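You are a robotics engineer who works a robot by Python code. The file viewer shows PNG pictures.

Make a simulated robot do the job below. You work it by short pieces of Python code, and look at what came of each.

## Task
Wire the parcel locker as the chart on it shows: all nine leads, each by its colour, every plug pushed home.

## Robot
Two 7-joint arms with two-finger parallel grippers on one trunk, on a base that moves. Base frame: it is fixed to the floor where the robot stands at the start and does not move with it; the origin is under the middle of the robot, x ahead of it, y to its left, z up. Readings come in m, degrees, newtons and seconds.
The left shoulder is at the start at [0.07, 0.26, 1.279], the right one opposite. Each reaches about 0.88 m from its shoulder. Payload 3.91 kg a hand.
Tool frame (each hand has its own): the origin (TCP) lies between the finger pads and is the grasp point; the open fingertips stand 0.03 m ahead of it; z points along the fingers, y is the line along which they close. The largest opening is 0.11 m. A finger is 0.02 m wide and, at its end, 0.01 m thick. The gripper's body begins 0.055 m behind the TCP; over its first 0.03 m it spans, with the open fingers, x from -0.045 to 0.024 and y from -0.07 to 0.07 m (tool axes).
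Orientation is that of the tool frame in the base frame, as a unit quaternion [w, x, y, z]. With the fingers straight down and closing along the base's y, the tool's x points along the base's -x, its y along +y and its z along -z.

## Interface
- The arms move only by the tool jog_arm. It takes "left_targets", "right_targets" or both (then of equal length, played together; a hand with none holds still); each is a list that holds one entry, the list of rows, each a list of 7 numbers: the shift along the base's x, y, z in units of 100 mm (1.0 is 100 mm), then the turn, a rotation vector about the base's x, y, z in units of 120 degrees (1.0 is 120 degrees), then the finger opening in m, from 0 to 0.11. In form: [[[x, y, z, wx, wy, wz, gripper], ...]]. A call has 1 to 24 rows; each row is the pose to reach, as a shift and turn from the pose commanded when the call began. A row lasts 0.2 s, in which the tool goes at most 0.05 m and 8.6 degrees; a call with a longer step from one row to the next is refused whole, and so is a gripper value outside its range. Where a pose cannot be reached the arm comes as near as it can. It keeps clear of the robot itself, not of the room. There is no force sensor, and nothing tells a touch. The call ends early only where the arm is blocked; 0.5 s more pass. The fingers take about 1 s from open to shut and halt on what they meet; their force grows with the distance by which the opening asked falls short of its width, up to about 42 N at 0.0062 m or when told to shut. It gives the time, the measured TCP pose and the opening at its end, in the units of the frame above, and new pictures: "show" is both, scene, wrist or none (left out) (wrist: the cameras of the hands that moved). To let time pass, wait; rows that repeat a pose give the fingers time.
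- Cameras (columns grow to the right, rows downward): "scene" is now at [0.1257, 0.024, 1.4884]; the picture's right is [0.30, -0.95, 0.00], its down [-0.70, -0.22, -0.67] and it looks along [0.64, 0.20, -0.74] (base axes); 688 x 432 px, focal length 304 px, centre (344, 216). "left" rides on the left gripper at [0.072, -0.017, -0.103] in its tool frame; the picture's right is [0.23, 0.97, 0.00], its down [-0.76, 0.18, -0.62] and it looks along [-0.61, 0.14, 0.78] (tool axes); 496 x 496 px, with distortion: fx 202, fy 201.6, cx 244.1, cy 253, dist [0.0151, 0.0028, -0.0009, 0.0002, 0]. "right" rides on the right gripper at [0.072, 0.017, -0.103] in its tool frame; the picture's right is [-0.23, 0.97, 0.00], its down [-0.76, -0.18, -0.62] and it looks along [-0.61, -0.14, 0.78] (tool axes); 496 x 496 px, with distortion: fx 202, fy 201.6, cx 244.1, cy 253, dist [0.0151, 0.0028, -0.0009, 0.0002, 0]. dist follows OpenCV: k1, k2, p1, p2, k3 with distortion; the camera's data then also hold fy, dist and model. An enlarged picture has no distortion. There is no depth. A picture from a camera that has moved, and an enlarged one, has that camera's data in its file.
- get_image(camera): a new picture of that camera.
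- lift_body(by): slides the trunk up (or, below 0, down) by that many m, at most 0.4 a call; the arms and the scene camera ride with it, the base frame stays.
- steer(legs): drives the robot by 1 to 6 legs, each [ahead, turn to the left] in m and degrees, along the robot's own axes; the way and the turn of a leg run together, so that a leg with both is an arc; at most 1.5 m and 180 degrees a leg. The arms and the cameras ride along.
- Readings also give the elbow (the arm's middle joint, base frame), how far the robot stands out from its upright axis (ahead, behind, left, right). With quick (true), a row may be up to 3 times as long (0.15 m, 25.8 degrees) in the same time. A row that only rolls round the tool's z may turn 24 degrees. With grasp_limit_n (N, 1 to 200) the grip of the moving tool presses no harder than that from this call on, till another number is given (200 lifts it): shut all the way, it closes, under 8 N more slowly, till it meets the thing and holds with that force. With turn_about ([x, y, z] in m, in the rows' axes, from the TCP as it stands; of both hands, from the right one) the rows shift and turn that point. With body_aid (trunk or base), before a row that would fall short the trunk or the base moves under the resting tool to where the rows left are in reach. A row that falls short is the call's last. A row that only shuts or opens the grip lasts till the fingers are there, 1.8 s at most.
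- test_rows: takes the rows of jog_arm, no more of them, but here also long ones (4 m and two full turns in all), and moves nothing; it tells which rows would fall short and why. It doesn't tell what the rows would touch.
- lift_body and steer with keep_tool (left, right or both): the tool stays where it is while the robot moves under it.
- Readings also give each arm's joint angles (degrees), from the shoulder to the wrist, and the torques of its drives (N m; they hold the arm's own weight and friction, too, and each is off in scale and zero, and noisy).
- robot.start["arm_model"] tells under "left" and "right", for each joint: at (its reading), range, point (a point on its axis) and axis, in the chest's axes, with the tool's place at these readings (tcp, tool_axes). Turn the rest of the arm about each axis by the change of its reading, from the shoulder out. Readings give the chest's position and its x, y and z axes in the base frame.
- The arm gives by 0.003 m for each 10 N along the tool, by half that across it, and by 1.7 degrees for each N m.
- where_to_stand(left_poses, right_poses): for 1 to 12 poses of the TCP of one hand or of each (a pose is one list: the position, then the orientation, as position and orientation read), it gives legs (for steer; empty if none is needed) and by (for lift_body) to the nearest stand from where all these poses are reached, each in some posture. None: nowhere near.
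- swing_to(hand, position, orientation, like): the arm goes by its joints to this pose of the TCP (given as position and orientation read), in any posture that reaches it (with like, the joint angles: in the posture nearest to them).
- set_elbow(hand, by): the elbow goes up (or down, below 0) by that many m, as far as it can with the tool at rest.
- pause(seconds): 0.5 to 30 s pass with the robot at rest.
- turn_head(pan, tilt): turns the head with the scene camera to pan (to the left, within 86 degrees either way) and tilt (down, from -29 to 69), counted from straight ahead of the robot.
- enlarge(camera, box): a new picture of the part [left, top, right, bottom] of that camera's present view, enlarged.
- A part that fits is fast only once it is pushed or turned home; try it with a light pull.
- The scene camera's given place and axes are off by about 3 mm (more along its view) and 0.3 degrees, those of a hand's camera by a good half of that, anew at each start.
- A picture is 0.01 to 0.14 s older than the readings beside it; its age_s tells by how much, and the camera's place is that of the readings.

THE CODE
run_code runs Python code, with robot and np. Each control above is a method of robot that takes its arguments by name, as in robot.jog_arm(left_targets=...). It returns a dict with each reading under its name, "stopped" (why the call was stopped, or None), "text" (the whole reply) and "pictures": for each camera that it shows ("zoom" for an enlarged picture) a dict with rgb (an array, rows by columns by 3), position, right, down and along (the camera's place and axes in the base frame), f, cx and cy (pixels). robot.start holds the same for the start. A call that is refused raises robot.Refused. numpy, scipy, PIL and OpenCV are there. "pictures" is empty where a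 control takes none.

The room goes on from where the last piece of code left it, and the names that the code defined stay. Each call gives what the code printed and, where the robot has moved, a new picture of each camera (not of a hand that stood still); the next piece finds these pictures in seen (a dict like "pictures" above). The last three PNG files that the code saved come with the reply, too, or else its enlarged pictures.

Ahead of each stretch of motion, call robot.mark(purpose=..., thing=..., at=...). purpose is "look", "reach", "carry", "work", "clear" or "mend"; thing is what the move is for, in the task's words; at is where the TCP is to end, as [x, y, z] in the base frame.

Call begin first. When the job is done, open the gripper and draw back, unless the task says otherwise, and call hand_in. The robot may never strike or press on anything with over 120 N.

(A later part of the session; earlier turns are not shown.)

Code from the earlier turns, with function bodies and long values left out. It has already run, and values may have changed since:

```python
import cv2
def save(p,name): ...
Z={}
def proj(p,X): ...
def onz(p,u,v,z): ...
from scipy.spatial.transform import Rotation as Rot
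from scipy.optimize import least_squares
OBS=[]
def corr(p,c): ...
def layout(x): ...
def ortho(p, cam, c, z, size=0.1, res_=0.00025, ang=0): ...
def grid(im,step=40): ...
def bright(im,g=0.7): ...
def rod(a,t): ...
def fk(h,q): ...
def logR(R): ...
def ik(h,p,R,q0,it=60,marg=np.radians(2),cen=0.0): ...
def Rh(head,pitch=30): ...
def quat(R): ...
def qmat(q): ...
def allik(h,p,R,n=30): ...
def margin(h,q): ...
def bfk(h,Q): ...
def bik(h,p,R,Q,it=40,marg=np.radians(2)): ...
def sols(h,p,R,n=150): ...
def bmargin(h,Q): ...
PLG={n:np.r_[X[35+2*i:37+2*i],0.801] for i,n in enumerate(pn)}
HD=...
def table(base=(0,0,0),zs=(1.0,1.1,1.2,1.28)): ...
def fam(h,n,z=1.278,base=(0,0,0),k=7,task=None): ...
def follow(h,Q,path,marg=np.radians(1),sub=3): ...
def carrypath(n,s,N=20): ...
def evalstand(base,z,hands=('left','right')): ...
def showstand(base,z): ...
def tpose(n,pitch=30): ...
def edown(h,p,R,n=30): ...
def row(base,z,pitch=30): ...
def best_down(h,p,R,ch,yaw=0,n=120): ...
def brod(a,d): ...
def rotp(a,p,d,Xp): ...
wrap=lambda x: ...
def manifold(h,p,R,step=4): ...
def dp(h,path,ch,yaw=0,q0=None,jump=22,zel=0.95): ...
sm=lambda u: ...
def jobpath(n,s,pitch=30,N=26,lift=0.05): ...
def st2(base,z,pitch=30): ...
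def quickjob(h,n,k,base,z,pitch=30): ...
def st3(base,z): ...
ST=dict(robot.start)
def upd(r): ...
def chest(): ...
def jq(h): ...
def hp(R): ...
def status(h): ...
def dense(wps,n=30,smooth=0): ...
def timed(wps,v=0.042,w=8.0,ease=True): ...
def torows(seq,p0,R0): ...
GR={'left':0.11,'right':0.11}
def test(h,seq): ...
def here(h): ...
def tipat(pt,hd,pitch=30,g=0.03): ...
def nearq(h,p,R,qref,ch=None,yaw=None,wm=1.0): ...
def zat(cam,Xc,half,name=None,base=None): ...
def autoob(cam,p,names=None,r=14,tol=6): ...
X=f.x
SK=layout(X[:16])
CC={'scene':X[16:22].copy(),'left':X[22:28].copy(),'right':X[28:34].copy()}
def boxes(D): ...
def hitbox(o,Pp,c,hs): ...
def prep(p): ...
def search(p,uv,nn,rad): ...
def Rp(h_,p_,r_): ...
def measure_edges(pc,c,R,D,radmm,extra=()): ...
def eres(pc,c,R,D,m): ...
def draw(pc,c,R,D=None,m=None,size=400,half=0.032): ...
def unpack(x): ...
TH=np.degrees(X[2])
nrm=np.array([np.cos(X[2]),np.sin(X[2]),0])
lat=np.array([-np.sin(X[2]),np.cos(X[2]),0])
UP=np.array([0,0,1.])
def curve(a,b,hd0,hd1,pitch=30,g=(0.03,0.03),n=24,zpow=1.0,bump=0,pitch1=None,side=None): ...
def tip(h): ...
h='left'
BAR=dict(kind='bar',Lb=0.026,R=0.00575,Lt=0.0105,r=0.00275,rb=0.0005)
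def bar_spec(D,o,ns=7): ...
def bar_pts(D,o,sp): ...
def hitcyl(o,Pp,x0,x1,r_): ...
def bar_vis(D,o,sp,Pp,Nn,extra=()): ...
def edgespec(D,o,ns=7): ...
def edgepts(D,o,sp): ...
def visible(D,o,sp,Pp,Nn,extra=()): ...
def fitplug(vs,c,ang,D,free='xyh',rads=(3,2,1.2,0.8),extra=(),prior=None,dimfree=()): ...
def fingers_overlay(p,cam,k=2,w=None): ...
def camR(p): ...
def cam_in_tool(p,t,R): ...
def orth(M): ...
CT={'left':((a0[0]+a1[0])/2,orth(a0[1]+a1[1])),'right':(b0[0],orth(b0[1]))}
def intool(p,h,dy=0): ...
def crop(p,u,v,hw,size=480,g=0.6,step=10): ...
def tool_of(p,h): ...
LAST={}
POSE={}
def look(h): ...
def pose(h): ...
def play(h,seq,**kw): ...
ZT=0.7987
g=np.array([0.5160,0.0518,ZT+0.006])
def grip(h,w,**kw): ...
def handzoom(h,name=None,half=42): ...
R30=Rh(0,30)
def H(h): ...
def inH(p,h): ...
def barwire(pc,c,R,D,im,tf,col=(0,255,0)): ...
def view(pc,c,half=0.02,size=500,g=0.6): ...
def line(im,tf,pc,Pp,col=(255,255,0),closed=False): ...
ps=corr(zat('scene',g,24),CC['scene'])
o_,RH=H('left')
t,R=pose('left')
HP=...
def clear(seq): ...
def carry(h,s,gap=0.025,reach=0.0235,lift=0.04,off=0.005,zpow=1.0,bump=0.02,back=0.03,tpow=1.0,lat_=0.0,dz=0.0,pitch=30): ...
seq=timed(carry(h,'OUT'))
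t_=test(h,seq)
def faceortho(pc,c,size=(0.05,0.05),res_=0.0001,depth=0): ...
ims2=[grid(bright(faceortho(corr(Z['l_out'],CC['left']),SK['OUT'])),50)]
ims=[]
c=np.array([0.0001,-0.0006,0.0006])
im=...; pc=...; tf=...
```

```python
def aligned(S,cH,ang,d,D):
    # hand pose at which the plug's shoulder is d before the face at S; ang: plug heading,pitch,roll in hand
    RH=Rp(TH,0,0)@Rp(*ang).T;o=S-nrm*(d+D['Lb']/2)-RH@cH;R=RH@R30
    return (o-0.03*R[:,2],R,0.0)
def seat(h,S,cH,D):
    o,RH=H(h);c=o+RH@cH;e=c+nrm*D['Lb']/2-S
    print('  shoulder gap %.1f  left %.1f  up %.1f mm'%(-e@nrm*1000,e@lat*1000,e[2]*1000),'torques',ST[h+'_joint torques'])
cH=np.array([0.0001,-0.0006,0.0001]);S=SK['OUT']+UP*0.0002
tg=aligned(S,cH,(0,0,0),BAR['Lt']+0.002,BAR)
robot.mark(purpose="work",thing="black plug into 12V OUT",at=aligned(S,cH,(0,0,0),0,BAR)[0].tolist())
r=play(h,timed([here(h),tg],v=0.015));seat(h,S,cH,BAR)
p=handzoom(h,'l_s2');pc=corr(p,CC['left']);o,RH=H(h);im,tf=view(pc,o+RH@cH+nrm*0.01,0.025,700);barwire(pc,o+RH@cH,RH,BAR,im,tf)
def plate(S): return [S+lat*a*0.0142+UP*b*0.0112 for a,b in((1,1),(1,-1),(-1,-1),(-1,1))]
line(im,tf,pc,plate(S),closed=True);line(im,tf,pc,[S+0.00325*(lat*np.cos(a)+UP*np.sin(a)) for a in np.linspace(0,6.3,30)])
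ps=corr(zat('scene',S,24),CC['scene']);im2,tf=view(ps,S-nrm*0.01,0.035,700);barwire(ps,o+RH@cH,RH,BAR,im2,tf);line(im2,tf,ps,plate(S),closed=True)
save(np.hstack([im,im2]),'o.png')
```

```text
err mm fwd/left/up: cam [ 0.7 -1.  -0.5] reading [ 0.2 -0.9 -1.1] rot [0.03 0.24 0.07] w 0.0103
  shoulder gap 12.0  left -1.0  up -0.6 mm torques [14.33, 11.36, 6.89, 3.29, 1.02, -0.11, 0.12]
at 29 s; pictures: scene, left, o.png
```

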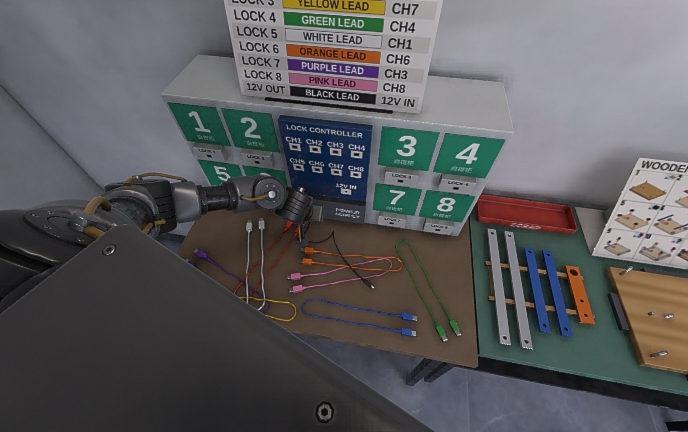

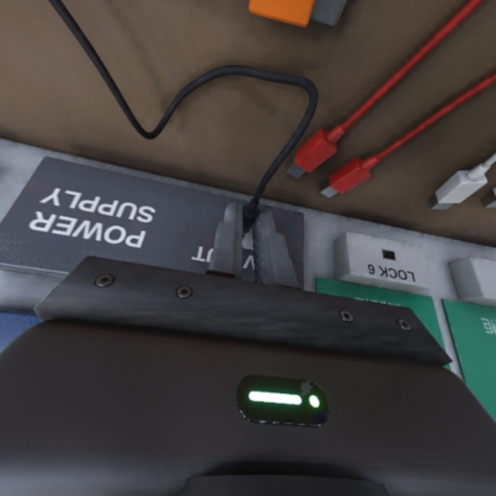

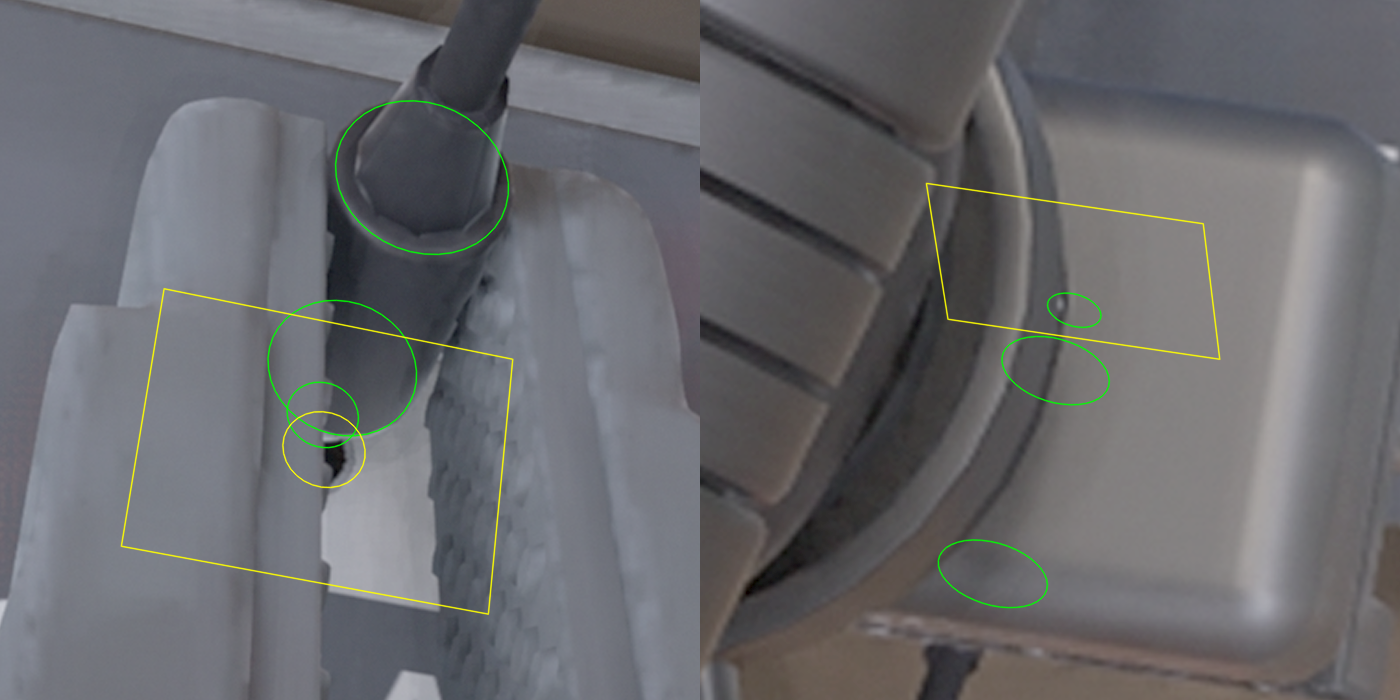

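```python
p6=zat('left',SK['L6'],42,None,LAST['left'])
save(np.hstack([grid(bright(faceortho(corr(Z['l_s2'],CC['left']),SK['OUT'],(0.03,0.03),0.00005)),100),grid(bright(faceortho(corr(p6,CC['left']),SK['L6'],(0.03,0.03),0.00005)),100)]),'o.png')
```

```text
at 29 s; pictures: o.png
```

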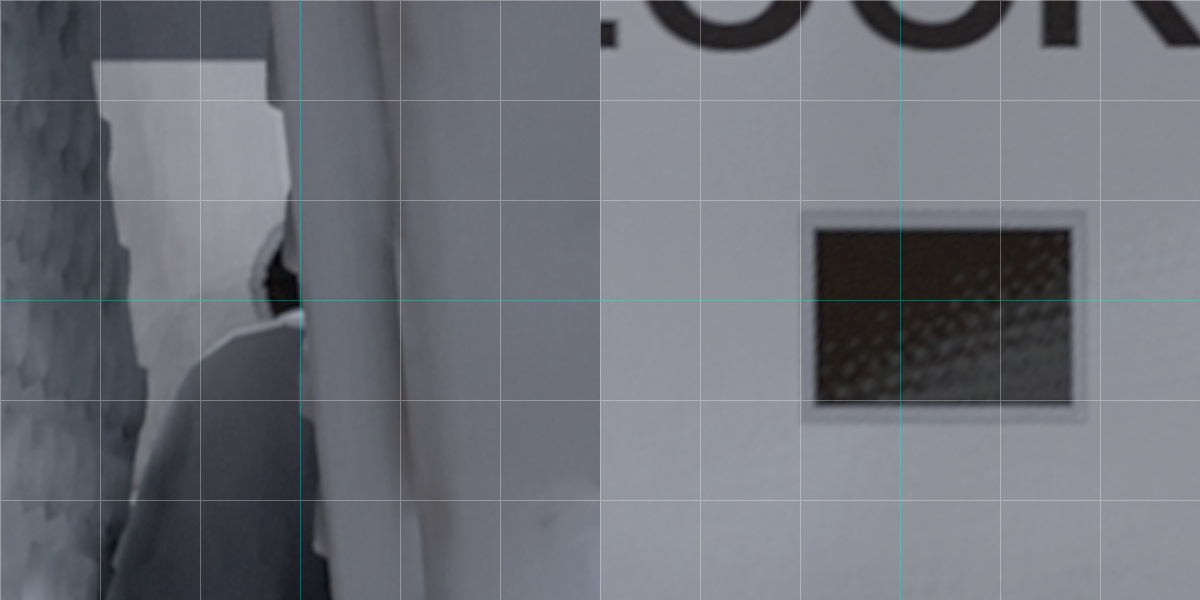

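```python
def sockpix(pc,n,S=None,rad=0.004):
    # centre of a flat socket's dark rectangle, found face-on
    S=SK[n] if S is None else S;res_=0.0001;im=faceortho(pc,S,(0.028,0.022),res_).astype(np.float32).mean(2)
    if n in('IN','OUT'):
        T=np.ones((100,100),np.float32);cv2.circle(T,(200*4,200*4-0),0,0);yy,xx=np.mgrid[0:100,0:100];T[np.hypot(xx-49.5,yy-49.5)<32.5]=0
    else: T=np.ones((130,170),np.float32);T[21:109,20:150]=0
    m=cv2.matchTemplate(im,T,cv2.TM_CCOEFF_NORMED);_,sc,_,(x,y)=cv2.minMaxLoc(m)
    cx,cy=x+T.shape[1]/2,y+T.shape[0]/2
    if n not in('IN','OUT'):
        gx=np.diff(im[int(cy)-30:int(cy)+30].mean(0));gy=np.diff(im[:,int(cx)-50:int(cx)+50].mean(1))
        def e(g,c,s):
            a=max(int(c)-8,0);w=np.clip(s*g[a:int(c)+8],0,None);w=np.clip(w-0.4*w.max(),0,None)+1e-9;return (w*(np.arange(a,a+len(w))+1)).sum()/w.sum()
        x0,x1,y0,y1=e(gx,cx-65,-1),e(gx,cx+65,1),e(gy,cy-44,-1),e(gy,cy+44,1);cx,cy=(x0+x1)/2,(y0+y1)/2;sz=((x1-x0)/10,(y1-y0)/10)
    else: sz=(0,0)
    d=np.array([-(cx-140)*res_,-(cy-110)*res_]);return proj(pc,S+lat*d[0]+UP*d[1]),sc,d*1000,np.round(sz,2)
def addob(cam,p,n,dl=None,du=None,minsc=0.8):
    pc=corr(p,CC[cam])
    if dl is None:
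        uv,sc,d,sz=sockpix(pc,n);print('  ',cam,n,'score %.2f'%sc,'left/up',d.round(2),'size',sz)
        if sc<minsc: return None
    else: uv=proj(pc,SK[n]+lat*dl/1000+UP*du/1000)
    OBS.append((cam,p,n,*uv));return uv
addob('left',Z['l_sL6'],'L6');addob('left',Z['l_sL5'],'L5');addob('left',Z['l_sOUT'],'OUT',0.1,0.35)
addob('left',p6,'L6');addob('left',Z['l_s2'],'OUT',-1.5,0.8);addob('scene',Z['s_IN'],'IN');addob('scene',Z['s_L7'],'L7')
key=lambda cam,p:(cam,)+tuple(np.round(p['position'],4))+tuple(np.round(p['along'],3))
DP={}
def cc_of(cam,p):
    q=corr(p,CC[cam]);d=DP.get(key(cam,p))
    if d is not None:
        q['position']=q['position']+d[:3];Rr=Rot.from_rotvec(d[3:]).as_matrix()
        for k in('right','down','along'): q[k]=Rr@q[k]
    return q
def BA(verbose=True):
    global X,SK,CC,TH,nrm,lat
    from scipy.sparse import lil_matrix
    ks=sorted(set(key(o[0],o[1]) for o in OBS));ki={k:i for i,k in enumerate(ks)};cams=['scene','left','right']
    idx=np.array([ki[key(o[0],o[1])] for o in OBS]);ci=np.array([cams.index(o[0]) for o in OBS]);names=[o[2] for o in OBS]
    Pos=np.array([o[1]['position'] for o in OBS]);Rm=np.array([camR(o[1]) for o in OBS]);F=np.array([o[1]['f'] for o in OBS]);xy=np.array([[(o[3]-o[1]['cx'])/o[1]['f'],(o[4]-o[1]['cy'])/o[1]['f']] for o in OBS])
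    def rs(x):
        S_=layout(x[:16]);c=x[16:34].reshape(3,6);d=x[34:].reshape(-1,6)
        Pp=Pos+np.einsum('nij,nj->ni',Rm,c[ci,:3])+d[idx,:3];Rr=Rot.from_rotvec(d[idx,3:]).as_matrix()@Rm@Rot.from_rotvec(c[ci,3:]).as_matrix()
        v=np.einsum('nji,nj->ni',Rr,np.array([S_[n] for n in names])-Pp);sig=np.hypot(0.35/F,0.0001/v[:,2])
        return np.r_[((v[:,:2]/v[:,2:]-xy)/sig[:,None]).ravel(),c[0]/[.003,.003,.005,.005,.005,.005],(c[1:]/[.0018,.0018,.003,.003,.003,.003]).ravel(),(d/[.0008,.0008,.0006,.001,.001,.001]).ravel()]
    x0=np.r_[X[:34],np.concatenate([DP.get(k,np.zeros(6)) for k in ks])]
    f=least_squares(rs,x0,loss='soft_l1',x_scale=1e-3,max_nfev=25);X=X.copy();X[:34]=f.x[:34]
    for k,i in ki.items(): DP[k]=f.x[34+6*i:40+6*i]
    SK=layout(X[:16]);CC={c:X[16+6*i:22+6*i].copy() for i,c in enumerate(cams)};TH=np.degrees(X[2]);nrm=np.array([np.cos(X[2]),np.sin(X[2]),0]);lat=np.array([-nrm[1],nrm[0],0])
    if verbose:
        print('rms',np.std(f.fun[:2*len(OBS)]).round(2),'TH',round(TH,2));print(X[:16]*1000);print(np.sqrt(np.diag(np.linalg.inv(f.jac.T@f.jac)))[:16]*1000);print(X[16:34].reshape(3,6)*1000)
        for o,r_ in zip(OBS,f.fun[:2*len(OBS)].reshape(-1,2)):
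            if abs(r_).max()>2.5: print('outlier',o[0],o[2],r_)
    return f
CCold={k:v.copy() for k,v in CC.items()};SKold=dict(SK)
f=BA()
for k,v in DP.items(): print(k[:4],(v*1000).round(1))
```

```text
left L6 score 0.97 left/up [ 0.02 -1.  ] size [12.88  8.91]
   left L5 score 0.97 left/up [-0.56 -0.77] size [12.83  8.92]
   left L6 score 0.96 left/up [-2.18 -0.82] size [12.87  8.9 ]
   scene IN score 0.94 left/up [-0.1 -0. ] size [0 0]
   scene L7 score 0.96 left/up [-0.25 -0.11] size [12.92  8.87]
rms 0.46 TH 9.13
[ 704.4009  249.1179  159.322   852.2514 1042.3179  195.1214  335.1455   -0.1504 1114.4449 1044.4417   52.0128  -52.0305  971.4673   52.128   861.2042
    0.2794]
[0.8248 1.2203 1.6592 1.3295 1.1939 0.309  0.5121 0.3345 1.1752 1.2098 0.093  0.1538 1.2632 0.2088 1.3071 0.4165]
[[ 0.166  -1.9952  2.0997  6.1946 -2.3112  5.8312]
 [-0.6198  0.5413  1.6773  2.151  -2.0296 -0.0413]
 [ 0.5342 -0.385  -1.1727  0.6796  1.3421  0.1851]]
outlier left L7 [1.4478 4.9476]
('left', np.float64(0.3535), np.float64(0.4103), np.float64(1.0127)) [-0.2 -0.3 -0.1 -0.   0.1 -0.2]
('left', np.float64(0.4241), np.float64(0.4009), np.float64(1.4129)) [ 0.1 -0.2  0.1 -0.2  0.2 -0.1]
('left', np.float64(0.5249), np.float64(0.25), np.float64(0.9389)) [ 0.3 -0.3  0.1 -0.5 -0.2  0.3]
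('left', np.float64(0.5492), np.float64(0.2573), np.float64(0.9392)) [-0.5  1.  -0.1  0.9  0.2 -0.1]
('right', np.float64(0.241), np.float64(-0.0283), np.float64(1.3696)) [ 0.   0.2  0.1  0.2 -0.1  0.1]
('right', np.float64(0.2489), np.float64(-0.4531), np.float64(1.0719)) [-0.  -0.1 -0.1 -0.1  0.1 -0.1]
('scene', np.float64(0.1257), np.float64(0.024), np.float64(1.4884)) [ 0.2  0.  -0.   0.2 -0.1 -0. ]
('scene', np.float64(0.1382), np.float64(0.0278), np.float64(1.6689)) [-0.1 -0.  -0.   0.   0.   0. ]
('scene', np.float64(0.1384), np.float64(0.028), np.float64(1.5243)) [-0.   0.  -0.  -0.1  0.1 -0. ]
('scene', np.float64(0.1764), np.float64(0.0083), np.float64(1.6237)) [ 0.1  0.   0.   0.1 -0.1 -0. ]
at 29 s; pictures: none, as the robot has not moved
```

```python
FING=[('left',Z['L1'],0.1099,(0.01,1),452.5,228.5),('left',Z['l_bk2'],0.0315,(0.01,1),280,304),('left',Z['L1'],0.1099,(-0.01,1),421.5,284.5),('left',Z['l_bk2'],0.0315,(-0.01,1),246,397.5),('left',Z['L3'],0.1099,(0.01,-1),415.5,152.5),('left',Z['l_bk2'],0.0315,(0.01,-1),88,262.5)]
def fingres(c,a):
    out=[]
    for h_,p,w,(x,s),u,v in FING:
        q=dict(p);q['position']=CT[h_][0];q['right'],q['down'],q['along']=CT[h_][1].T;q=corr(q,c[1 if h_=='left' else 2])
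        Pt=np.array([np.sign(x)*a[0]+a[3],s*(w/2+a[1]),a[2]]);out+=list((proj(q,Pt)-[u,v])/p['f']*0.14/0.0003)
    return np.r_[out,(a-[0.01,0.001,0.03,0])/[0.0005,0.001,0.0005,0.0002]]
import inspect
FA=np.array([0.01,0.001,0.03,0.])
def BA(verbose=True):
    global X,SK,CC,TH,nrm,lat,FA
    ks=sorted(set(key(o[0],o[1]) for o in OBS));ki={k:i for i,k in enumerate(ks)};cams=['scene','left','right']
    idx=np.array([ki[key(o[0],o[1])] for o in OBS]);ci=np.array([cams.index(o[0]) for o in OBS]);names=[o[2] for o in OBS]
    Pos=np.array([o[1]['position'] for o in OBS]);Rm=np.array([camR(o[1]) for o in OBS]);F=np.array([o[1]['f'] for o in OBS]);xy=np.array([[(o[3]-o[1]['cx'])/o[1]['f'],(o[4]-o[1]['cy'])/o[1]['f']] for o in OBS])
    def rs(x):
        S_=layout(x[:16]);c=x[16:34].reshape(3,6);d=x[38:].reshape(-1,6)
        Pp=Pos+np.einsum('nij,nj->ni',Rm,c[ci,:3])+d[idx,:3];Rr=Rot.from_rotvec(d[idx,3:]).as_matrix()@Rm@Rot.from_rotvec(c[ci,3:]).as_matrix()
        v=np.einsum('nji,nj->ni',Rr,np.array([S_[n] for n in names])-Pp);sig=np.hypot(0.35/F,0.0001/v[:,2])
        return np.r_[((v[:,:2]/v[:,2:]-xy)/sig[:,None]).ravel(),c[0]/[.003,.003,.005,.005,.005,.005],(c[1:]/[.0018,.0018,.003,.003,.003,.003]).ravel(),(d/[.0008,.0008,.0006,.001,.001,.001]).ravel(),fingres(c,x[34:38]),x[7]/0.0002,x[15]/0.0002]
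    x0=np.r_[X[:34],FA,np.concatenate([DP.get(k,np.zeros(6)) for k in ks])]
    f=least_squares(rs,x0,loss='soft_l1',x_scale=1e-3,max_nfev=25);X=X.copy();X[:34]=f.x[:34];FA=f.x[34:38]
    for k,i in ki.items(): DP[k]=f.x[38+6*i:44+6*i]
    SK=layout(X[:16]);CC={c:X[16+6*i:22+6*i].copy() for i,c in enumerate(cams)};TH=np.degrees(X[2]);nrm=np.array([np.cos(X[2]),np.sin(X[2]),0]);lat=np.array([-nrm[1],nrm[0],0])
    if verbose:
        print('rms',np.std(f.fun[:2*len(OBS)]).round(2),'TH',round(TH,2),'fingers',FA*1000);print(X[:16]*1000);print(X[16:34].reshape(3,6)*1000)
        for o,r_ in zip(OBS,f.fun[:2*len(OBS)].reshape(-1,2)):
            if abs(r_).max()>2.5: print('outlier',o[0],o[2],r_)
    return f
OBS=[o for o in OBS if not(o[0]=='left' and o[2]=='L7')]
f=BA();print(fingres(X[16:34].reshape(3,6),FA).round(1))
def reexpress(c,h,old):
    global CC
    new=CC;CC=old;a=inH(LAST[h],h);CC=new;b=inH(LAST[h],h)
    return b['position']+camR(b)@(camR(a).T@(c-a['position']))
cH=reexpress(cH,'left',CCold);print('cH',cH*1000)
def Hfit(h):
    # hand frame in the locker's fitted frame (this stop's offset applied)
    pc=cc_of(h,LAST[h]);b=inH(LAST[h],h);RH=orth(camR(pc))@camR(b).T;return pc['position']-RH@b['position'],RH
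def seat(h,S,cH,D,ang=(0,0,0)):
    o,RH=Hfit(h);RP=RH@Rp(*ang);c=o+RH@cH;e=c+RP[:,0]*D['Lb']/2-S;t=e+RP[:,0]*D['Lt']
    print('  shoulder gap %.1f | tip left %.2f up %.2f mm'%(-e@nrm*1000,t@lat*1000,t[2]*1000),'| yaw/pitch/roll',(Rot.from_matrix(Rp(TH,0,0).T@RP).as_euler('ZYX',degrees=True)).round(2),'torques',ST[h+'_joint torques'])
    return -e@nrm,t@lat,t[2]
seat('left',SK['OUT'],cH,BAR)
```

```text
rms 0.22 TH 9.14 fingers [ 9.821   1.0762 29.8787  0.0086]
[ 704.6854  248.2135  159.5573  851.8219 1041.8675  195.0656  335.0715   -0.0538 1113.9115 1043.9019   52.0046  -52.0114  970.9208   52.0682  860.9453
    0.0499]
[[ 1.3003 -1.7254  2.5713  6.0514 -2.5673  5.7561]
 [-1.7634  0.4218  2.0966  2.8243 -1.8398 -0.1942]
 [ 0.2408 -0.4377 -0.6686  0.6699  0.7065  0.0538]]
[ 0.2 -1.1 -0.2 -0.2 -0.3  0.5  0.3 -0.3  0.1  2.7 -0.5 -0.3 -0.4  0.1 -0.2  0. ]
cH [0.5751 0.1349 0.1219]
  shoulder gap 11.2 | tip left 0.57 up -1.55 mm | yaw/pitch/roll [0.05 0.25 0.07] torques [14.33, 11.36, 6.89, 3.29, 1.02, -0.11, 0.12]
at 29 s; pictures: none, as the robot has not moved
```

```python
def nudge(h,steps,g=0.0,**kw):
    rows=[[*map(float,(nrm*a+lat*b+UP*c)/100),0,0,0,g] for a,b,c in steps]
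    p0,R0=pose(h);r=upd(robot.jog_arm(**{h+'_targets':[rows]},**kw));GR[h]=g;look(h);d=pose(h)[0]-p0
    extra=[l for l in r['text'].split('\n') if not any(l.startswith(k) for k in('time_s','left_','right_','trunk travel','robot x','stands out','chest','head pan','at ','left joints allow','right joints allow'))]
    print('  moved fwd/left/up',(np.array([d@nrm,d@lat,d[2]])*1000).round(1),'asked',steps[-1],'w',ST[h+'_gripper_width'],extra or '');return r
def solve_stop(h,obs):
    k=key(h,LAST[h])
    def rs(d):
        DP[k]=d*1e-3;out=[]
        for p,Pt,uv in obs:
            pc=cc_of(h,p);out+=list((proj(pc,Pt)-uv)/p['f']*((Pt-pc['position'])@pc['along'])/0.00015)
        return np.r_[out,d/[.8,.8,.6,1,1,1]]
    f=least_squares(rs,np.zeros(6),loss='soft_l1');DP[k]=f.x*1e-3;print('  stop offset',f.x.round(2),'res',f.fun[:-6].round(1))
def localize(h,names,extra=(),minsc=0.85):
    obs=list(extra);pc0=corr(LAST[h],CC[h])
    for n in names:
        if (SK[n]-pc0['position'])@pc0['along']<0.03: continue
        u,v=proj(pc0,SK[n])
        if not(8<u<488 and 8<v<488): continue
        p=zat(h,SK[n],42,None,LAST[h]);uv=addob(h,p,n,minsc=minsc)
        if uv is not None: obs.append((p,SK[n],uv))
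    solve_stop(h,obs)
def force(h,tq0):
    ch,yaw=chest();t,Rt,P_,A_=fk(h,jq(h));J=np.cross(A_,t+0.03*Rt[:,2]-P_);F=np.linalg.lstsq(J,np.array(ST[h+'_joint torques'])-tq0,rcond=None)[0];F=Rp(yaw,0,0)@F
    return np.array([F@nrm,F@lat,F[2]]).round(1)
def shot(h,S,cH,D,ang=(0,0,0),size=600,half=0.025):
    p=handzoom(h);pc=cc_of(h,p);o,RH=Hfit(h);im,tf=view(pc,o+RH@cH+nrm*0.008,half,size)
    if D.get('kind'):
        barwire(pc,o+RH@cH,RH@Rp(*ang),D,im,tf);line(im,tf,pc,plate(S),closed=True);line(im,tf,pc,[S+0.00325*(lat*np.cos(a)+UP*np.sin(a)) for a in np.linspace(0,6.3,30)])
    else:
        boxwire(pc,o+RH@cH,RH@Rp(*ang),D,im,tf);line(im,tf,pc,[S+lat*a*0.00645+UP*b*0.00445 for a,b in((1,1),(1,-1),(-1,-1),(-1,1))],closed=True)
    return im
tq0=np.array(ST['left_joint torques'])
nudge(h,[(0,-0.55,1.55),(3,-0.55,1.55),(6,-0.55,1.55),(9,-0.55,1.55),(11,-0.55,1.55),(12.2,-0.55,1.55)])
localize(h,['L6','L5']);seat(h,SK['OUT'],cH,BAR);print('force',force(h,tq0))
save(shot(h,SK['OUT'],cH,BAR,size=800),'o.png')
```

```text
moved fwd/left/up [5.9 1.1 3.7] asked (12.2, -0.55, 1.55) w 0.0103 
   left L6 score 0.96 left/up [0.84 0.99] size [13.02  9.  ]
  stop offset [ 0.15 -0.72 -0.9  -0.35  0.14 -0.14] res [-0.1 -0.2]
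  shoulder gap 4.8 | tip left -0.59 up 1.04 mm | yaw/pitch/roll [-0.23  0.78  0.  ] torques [19.56, 14.02, 10.68, 2.05, 2.42, -0.74, 0.12]
force [8.9 1.1 1.8]
at 30 s; pictures: scene, left, o.png
```

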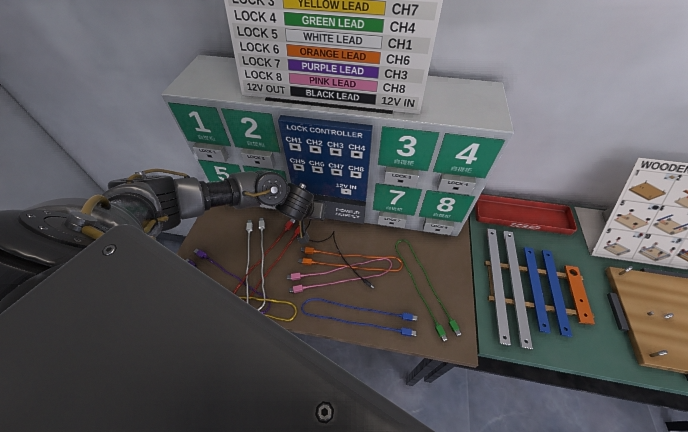

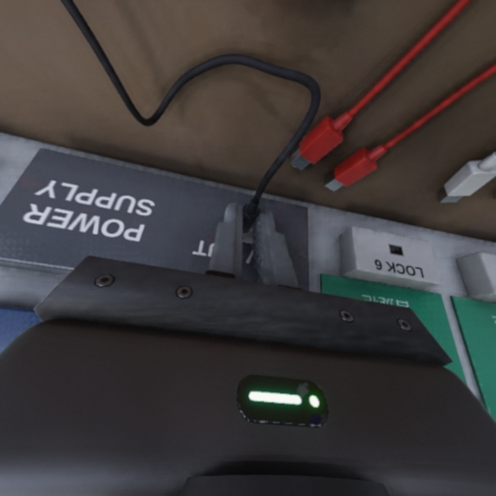

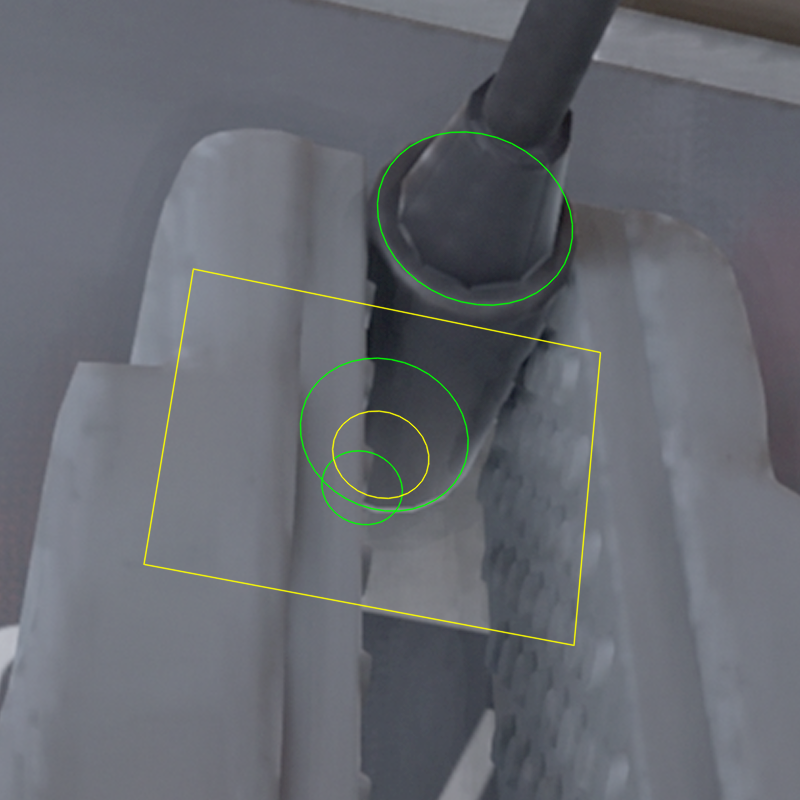

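```python
r=nudge(h,[(1.5,0.2,-0.4),(3,0.3,-0.7),(4,0.3,-0.7)]);print(r['text'])
localize(h,['L6','L5']);seat(h,SK['OUT'],cH,BAR);print('force',force(h,tq0))
save(shot(h,SK['OUT'],cH,BAR,size=800),'o.png')
```

```text
moved fwd/left/up [ 4.  -0.8 -1.4] asked (4, 0.3, -0.7) w 0.0103 
time_s: 31.4
left_position: [0.6681, 0.2955, 0.8883]
left_orientation: [0.253, -0.075, 0.964, 0.021]
left_gripper_width: 0.0103
left_joint angles: [29.8, 48.2, -56.3, 85.1, -33.7, -48.1, 106.4]
left_joint torques: [19.21, 12.45, 9.58, 1.9, 2.55, -0.56, 0.11]
left_elbow: [0.3856, 0.4606, 1.1958]
right_position: [0.3219, -0.4924, 1.0197]
right_orientation: [0.259, -0.107, 0.959, 0.03]
right_gripper_width: 0.1098
right_joint angles: [6.2, 84.2, -47.1, 125.9, -24.3, -26.4, 80.0]
right_joint torques: [4.97, 16.67, 7.17, 1.13, 0.96, -0.22, 0.21]
right_elbow: [0.0211, -0.6472, 1.3661]
left joints allow a turn about the tool's z of: [330.0, -210.0]
trunk travel left (down, up): [-0.933, 0.007]
robot x, y, heading: [0.0588, -0.0072, -12.1]
stands out: [0.56, 0.284, 0.605, 0.708]
chest position: [0.0568, -0.0066, 1.4233]
chest axes: [[0.9778, -0.2094, 0.0009], [0.2094, 0.9778, 0.0005], [-0.001, -0.0003, 1.0]]
head pan, tilt: [32.0, 54.0]
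   left L6 score 0.96 left/up [-0.4   0.34] size [12.96  8.97]
  stop offset [-0.26  0.04 -0.13 -0.06  0.08  0.08] res [ 0.  -0.1]
  shoulder gap 1.0 | tip left -0.40 up 0.56 mm | yaw/pitch/roll [-0.15  0.55  0.13] torques [19.21, 12.45, 9.58, 1.9, 2.55, -0.56, 0.11]
force [10.9 -0.7 -2.5]
at 31 s; pictures: scene, left, o.png
```

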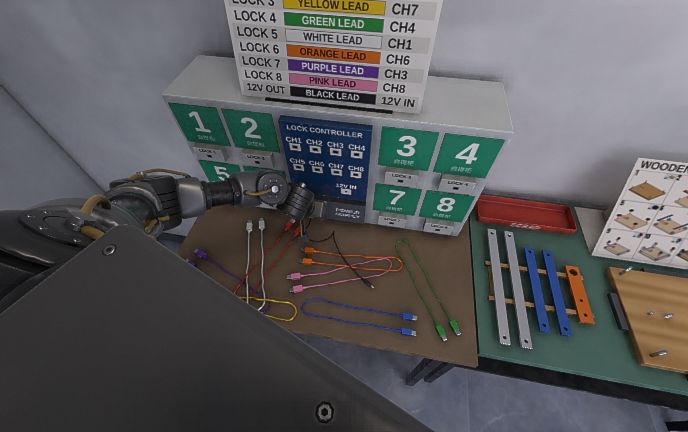

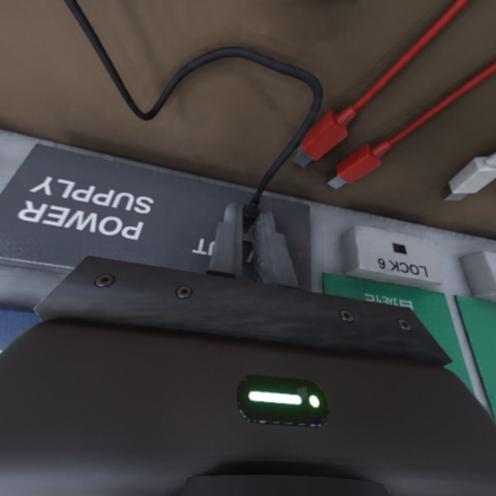

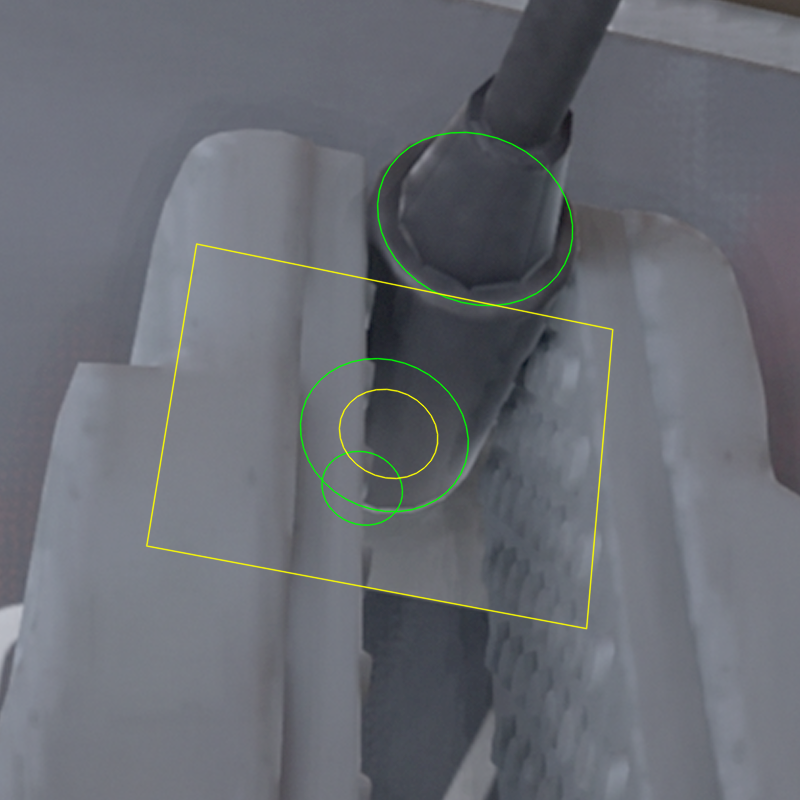

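```python
r=nudge(h,[(2,0.1,-0.2),(4,0.2,-0.4)])
localize(h,['L6','L5']);seat(h,SK['OUT'],cH,BAR);print('force',force(h,tq0))
save(shot(h,SK['OUT'],cH,BAR,size=800),'o.png')
```

```text
moved fwd/left/up [ 1.1  0.2 -1.1] asked (4, 0.2, -0.4) w 0.0103 
   left L6 score 0.96 left/up [ 0.77 -0.57] size [13.07  9.02]
  stop offset [ 0.48 -0.09  0.2   0.08 -0.12 -0.13] res [-0.1  0.1]
  shoulder gap -0.8 | tip left -0.37 up -0.34 mm | yaw/pitch/roll [-0.15  0.73  0.26] torques [21.93, 13.38, 11.3, 1.54, 3.2, -0.7, 0.14]
force [15.2 -0.7 -1.7]
at 32 s; pictures: scene, o.png
```

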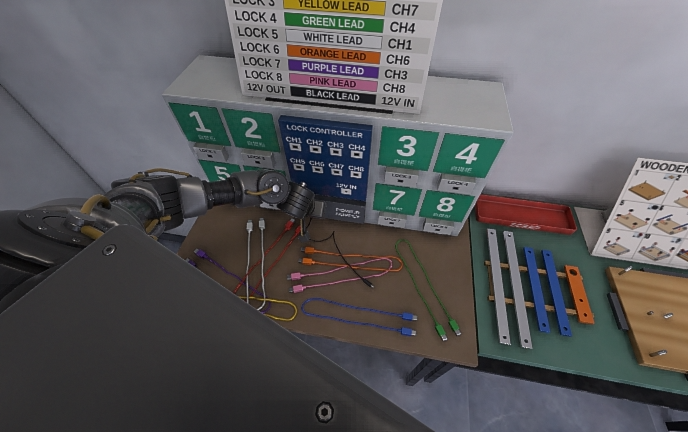

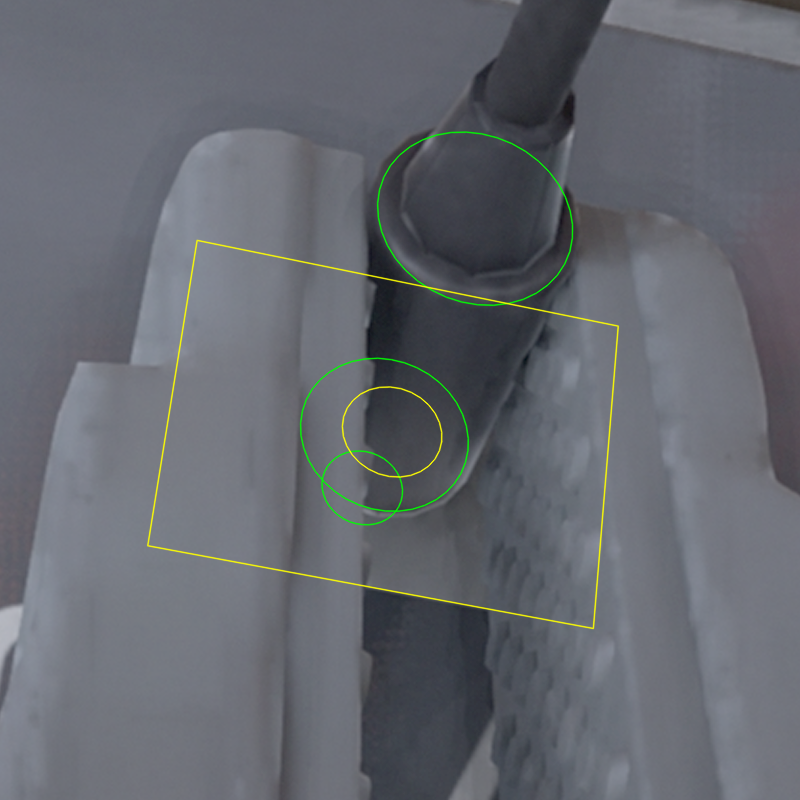

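```python
robot.mark(purpose="work",thing="black plug in 12V OUT: light pull",at=(pose(h)[0]-0.001*nrm).tolist())
r=nudge(h,[(-5,0,0.3),(-9,0,0.6),(-11.5,0,0.6)])
localize(h,['L6','L5']);seat(h,SK['OUT'],cH,BAR);print('force',force(h,tq0))
save(shot(h,SK['OUT'],cH,BAR,size=800),'o.png')
```

```text
moved fwd/left/up [-0.1  0.4 -0.7] asked (-11.5, 0, 0.6) w 0.0103 
   left L6 score 0.96 left/up [ 0.03 -0.37] size [12.92  8.96]
  stop offset [ 0.1   0.13  0.24  0.13 -0.08 -0.01] res [0.  0.1]
  shoulder gap -0.7 | tip left 0.20 up -0.50 mm | yaw/pitch/roll [-0.13 -0.05  0.04] torques [12.37, 12.74, 6.43, 3.65, 0.09, -0.08, 0.12]
force [-6.4  2.6  4.5]
at 33 s; pictures: scene, right, o.png
```

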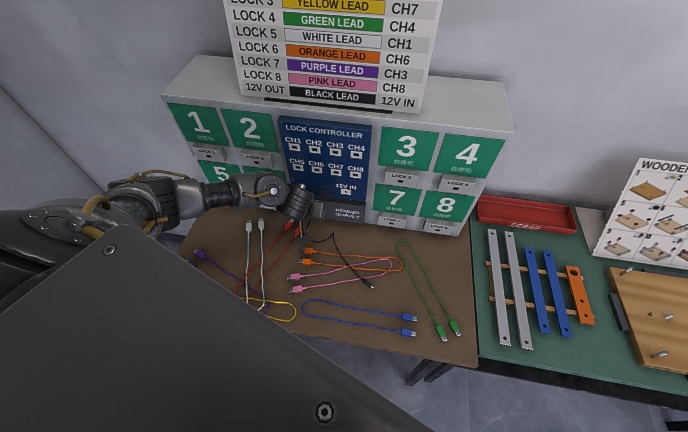

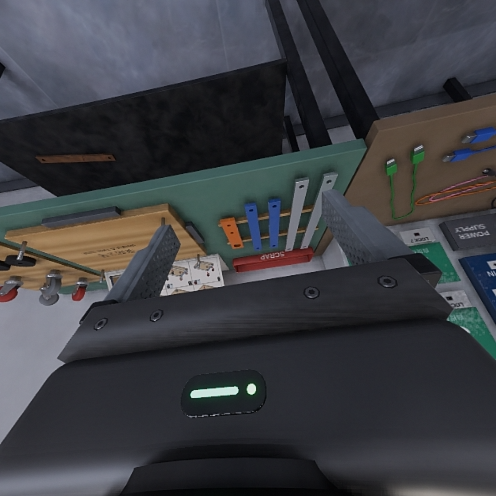

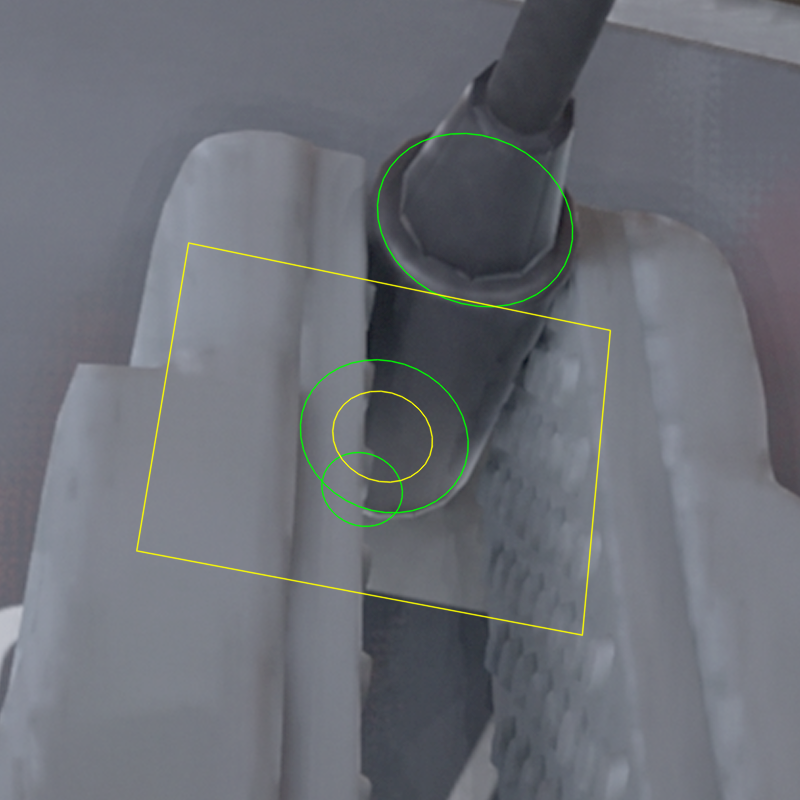

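```python
def scene(): LAST['scene']=robot.get_image(camera='scene')['pictures']['scene'];return LAST['scene']
def topview(c,hd=0,size=0.12,z=None,half=36,cam='scene',res_=0.0002):
    z=ZT+0.0055 if z is None else z;p=zat(cam,np.r_[c[:2],z],half,None,LAST[cam]);return p,grid(bright(ortho(p,cam,c,z,size=size,res_=res_,ang=hd)),int(round(0.01/res_)))
s_=scene();c=onz(corr(s_,CC['scene']),370,285,0.8045);print(c)
p,im=topview(c);save(im,'o.png')
p=zat('scene',(0.6,0.17,0.8),60,None,s_);save(bright(p['rgb']),'f.png')
```

```text
[0.5403 0.0627 0.8045]
at 33 s; pictures: o.png, f.png
```

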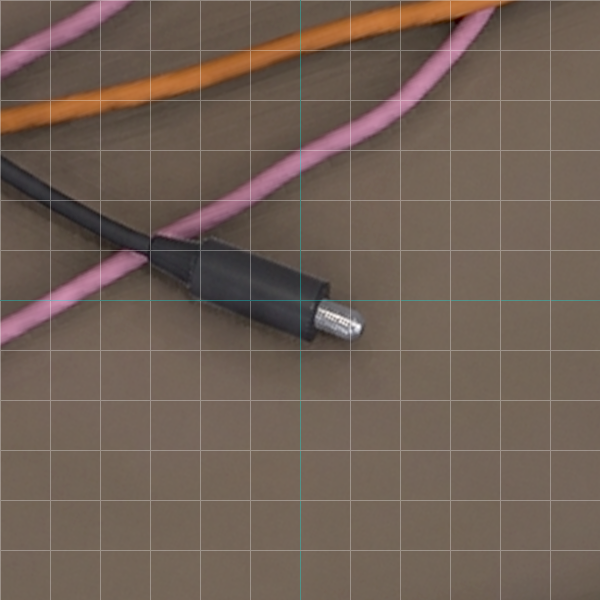

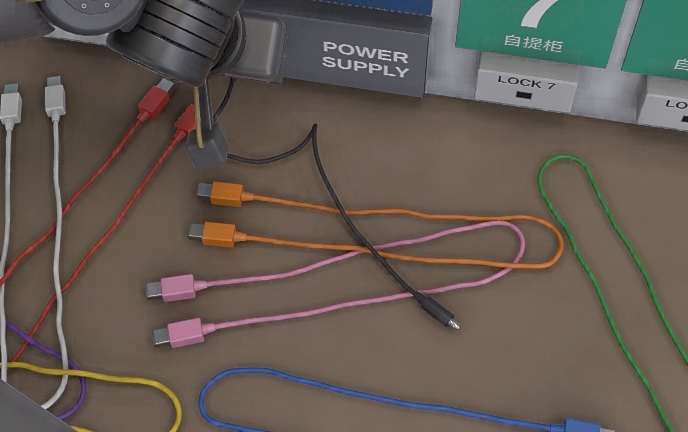

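```python
def transfer(h,b,hd1,g1=0.03,out=0.04,up=0.03,bump=0.02,back=0.0,zpow=1.5,tpow=1.0,pitch=30,g0=None):
    # draw back from a socket and flow on to the fingertip place b
    a=tip(h);hd=hp(pose(h)[1])[0];p0=hp(pose(h)[1])[1];w=[here(h)];n=40;e=-out*nrm+up*UP;g0=GR[h] if g0 is None else g0
    for u in np.linspace(0,1,n+1)[1:]:
        uu=np.clip((u-0.1)/0.9,0,1);uu=uu*np.minimum(1,uu/0.16*0.5+0.5);d=b-a-e
        p=a+e*min(1,u/0.2)**1.0+d*[uu,uu,uu**zpow]+UP*bump*np.sin(np.pi*uu)-nrm*back*np.sin(np.pi*uu)
        w.append(tipat(p,hd+(hd1-hd)*uu**tpow,p0+(pitch-p0)*uu,g0+(g1-g0)*sm((u-0.3)/0.4)))
    return w
PLG['bk2']=np.array([0.5429,0.0707,ZT+0.0055]);HD['bk2']=-110.
pre=np.r_[PLG['bk2'][:2],ZT+0.04]
robot.mark(purpose="clear",thing="black plug in 12V OUT",at=(pose(h)[0]-0.04*nrm+0.03*UP).tolist())
grip(h,0.028)
w=transfer(h,pre,HD['bk2'],g1=0.028);seq=timed(w)
w2=[tipat(np.r_[pre[:2],ZT+0.006],HD['bk2']),tipat(pre,HD['bk2'])]+curve(pre,SK['IN']-0.05*nrm,HD['bk2'],TH)+[tipat(SK['IN']-0.008*nrm,TH)]
print(len(seq),clear(seq));t_=test(h,timed(w+w2));print(t_)
pa=handzoom(h,half=50)
if 'every row' in t_:
    robot.mark(purpose="reach",thing="black lead, second plug",at=tipat(np.r_[pre[:2],ZT+0.006],HD['bk2'])[0].tolist())
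    play(h,seq);status(h)
    p,im=topview(PLG['bk2'],HD['bk2'],size=0.08,cam='left',half=50,res_=0.000125);Z['l_b2']=p
    save(np.hstack([cv2.resize(bright(pa['rgb']),(640,640)),cv2.resize(bright(p['rgb']),(640,640)),im]),'o.png')
    scene();save(bright(zat('scene',SK['OUT']-0.02*nrm,36)['rgb']),'f.png')
```

```text
w 0.0283 t 33.7
17 hand clears face 37 mm, table 94 mm
every row is in reach
  err mm fwd/left/up: cam [-0.4  1.1  2.2] reading [-0.4  0.3  1.4] rot [ 0.09 -0.28  0.47] w 0.0283
left tcp [0.5492 0.0848 0.8669] tip [0.5442 0.0705 0.841 ] head/pitch/roll [-109.53   30.28    0.09] w 0.0283 q [46.3, 35.2, -79.6, 76.3, -52.0, -1.1, 20.2] chest [ 0.0587 -0.0072  1.4243] -12.08 t 37.4
at 37 s; pictures: scene, left, o.png, f.png
```

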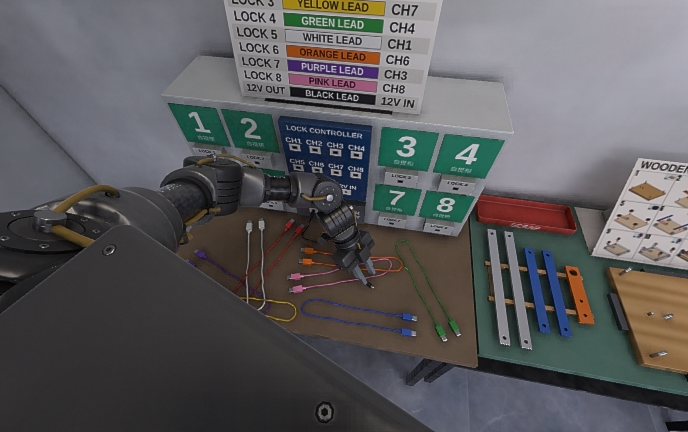

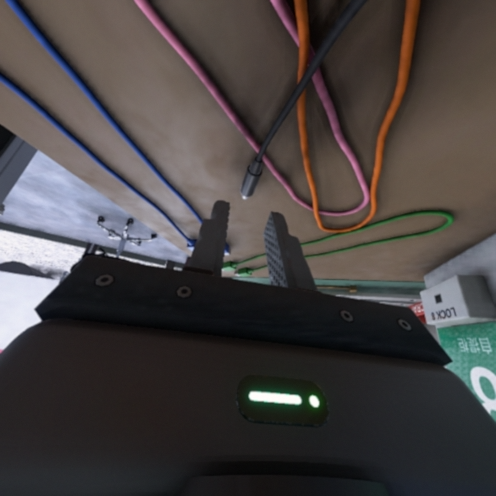

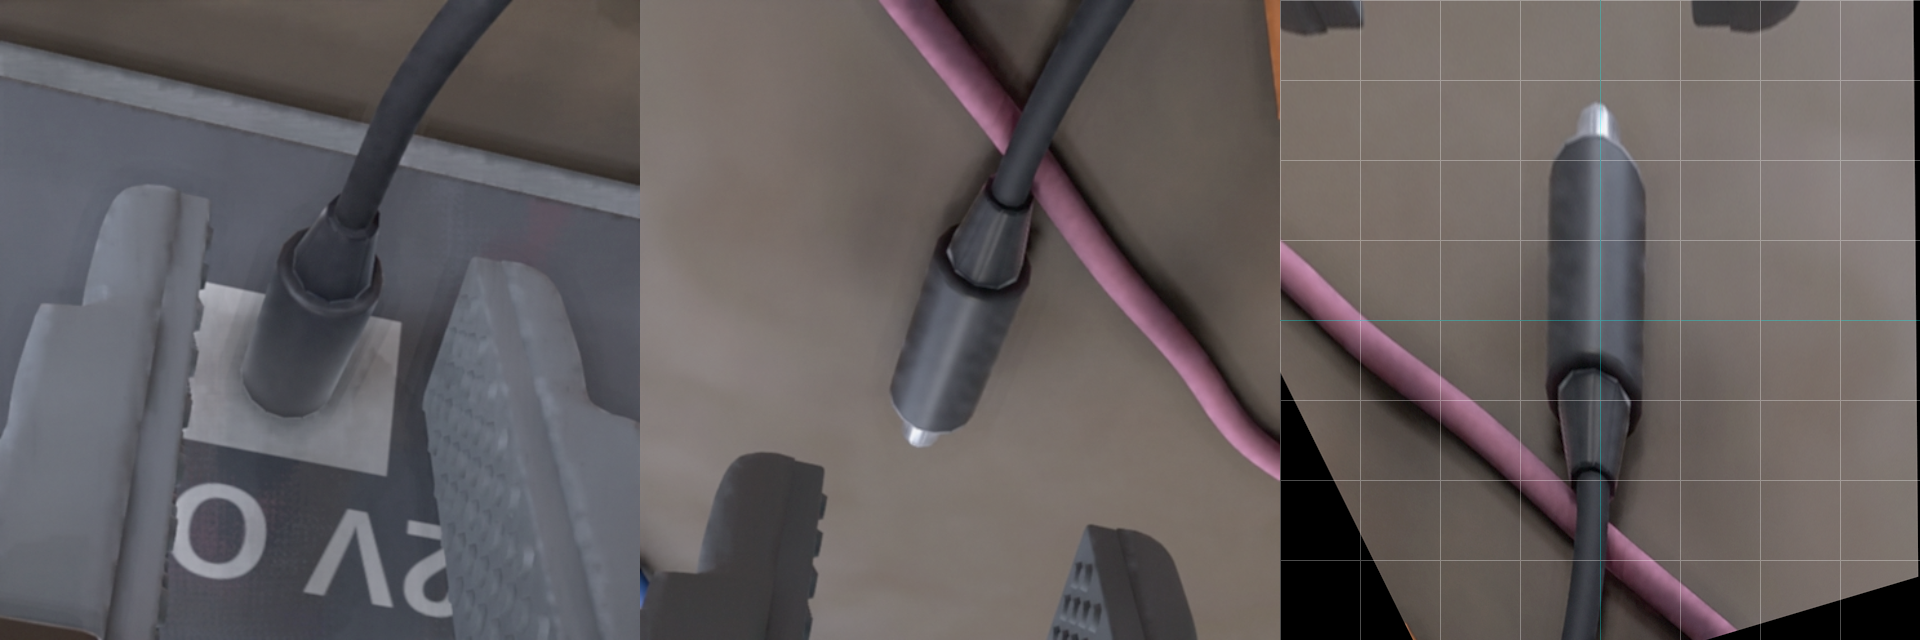

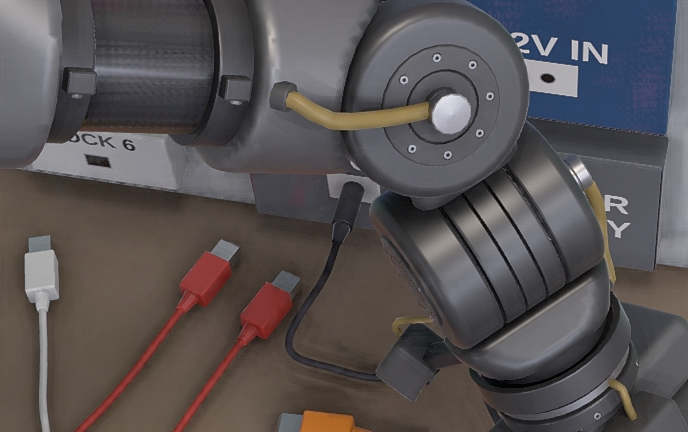

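```python
def fuse(h):
    d=(np.array(ST[h+'_position'])-tool_of(LAST[h],h)[0])/2
    if np.linalg.norm(d)<0.002: DP[key(h,LAST[h])]=np.r_[d,0,0,0]
    t,R=tool_of(LAST[h],h);POSE[h]=(t+(d if np.linalg.norm(d)<0.002 else 0),R)
_look=look
def look(h): p=_look(h);fuse(h);return p
fuse('left')
ps=zat('scene',PLG['bk2'],24,None,LAST['scene']);a=np.radians(HD['bk2']);fw=np.array([np.cos(a),np.sin(a),0]);lf=np.cross(UP,fw)
ims=[]
for dx,z in((0.0028,0.8042),(0.0012,0.8055)):
    c=np.r_[(PLG['bk2']+fw*dx+lf*0.0004)[:2],z]
    for pc in(cc_of('left',Z['l_b2']),cc_of('scene',ps)):
        im,tf=view(pc,c,0.025,480);barwire(pc,c,Rp(HD['bk2'],0,0),BAR,im,tf);ims.append(im)
save(np.vstack([np.hstack(ims[:2]),np.hstack(ims[2:])]),'o.png')
```

```text
at 37 s; pictures: o.png
```

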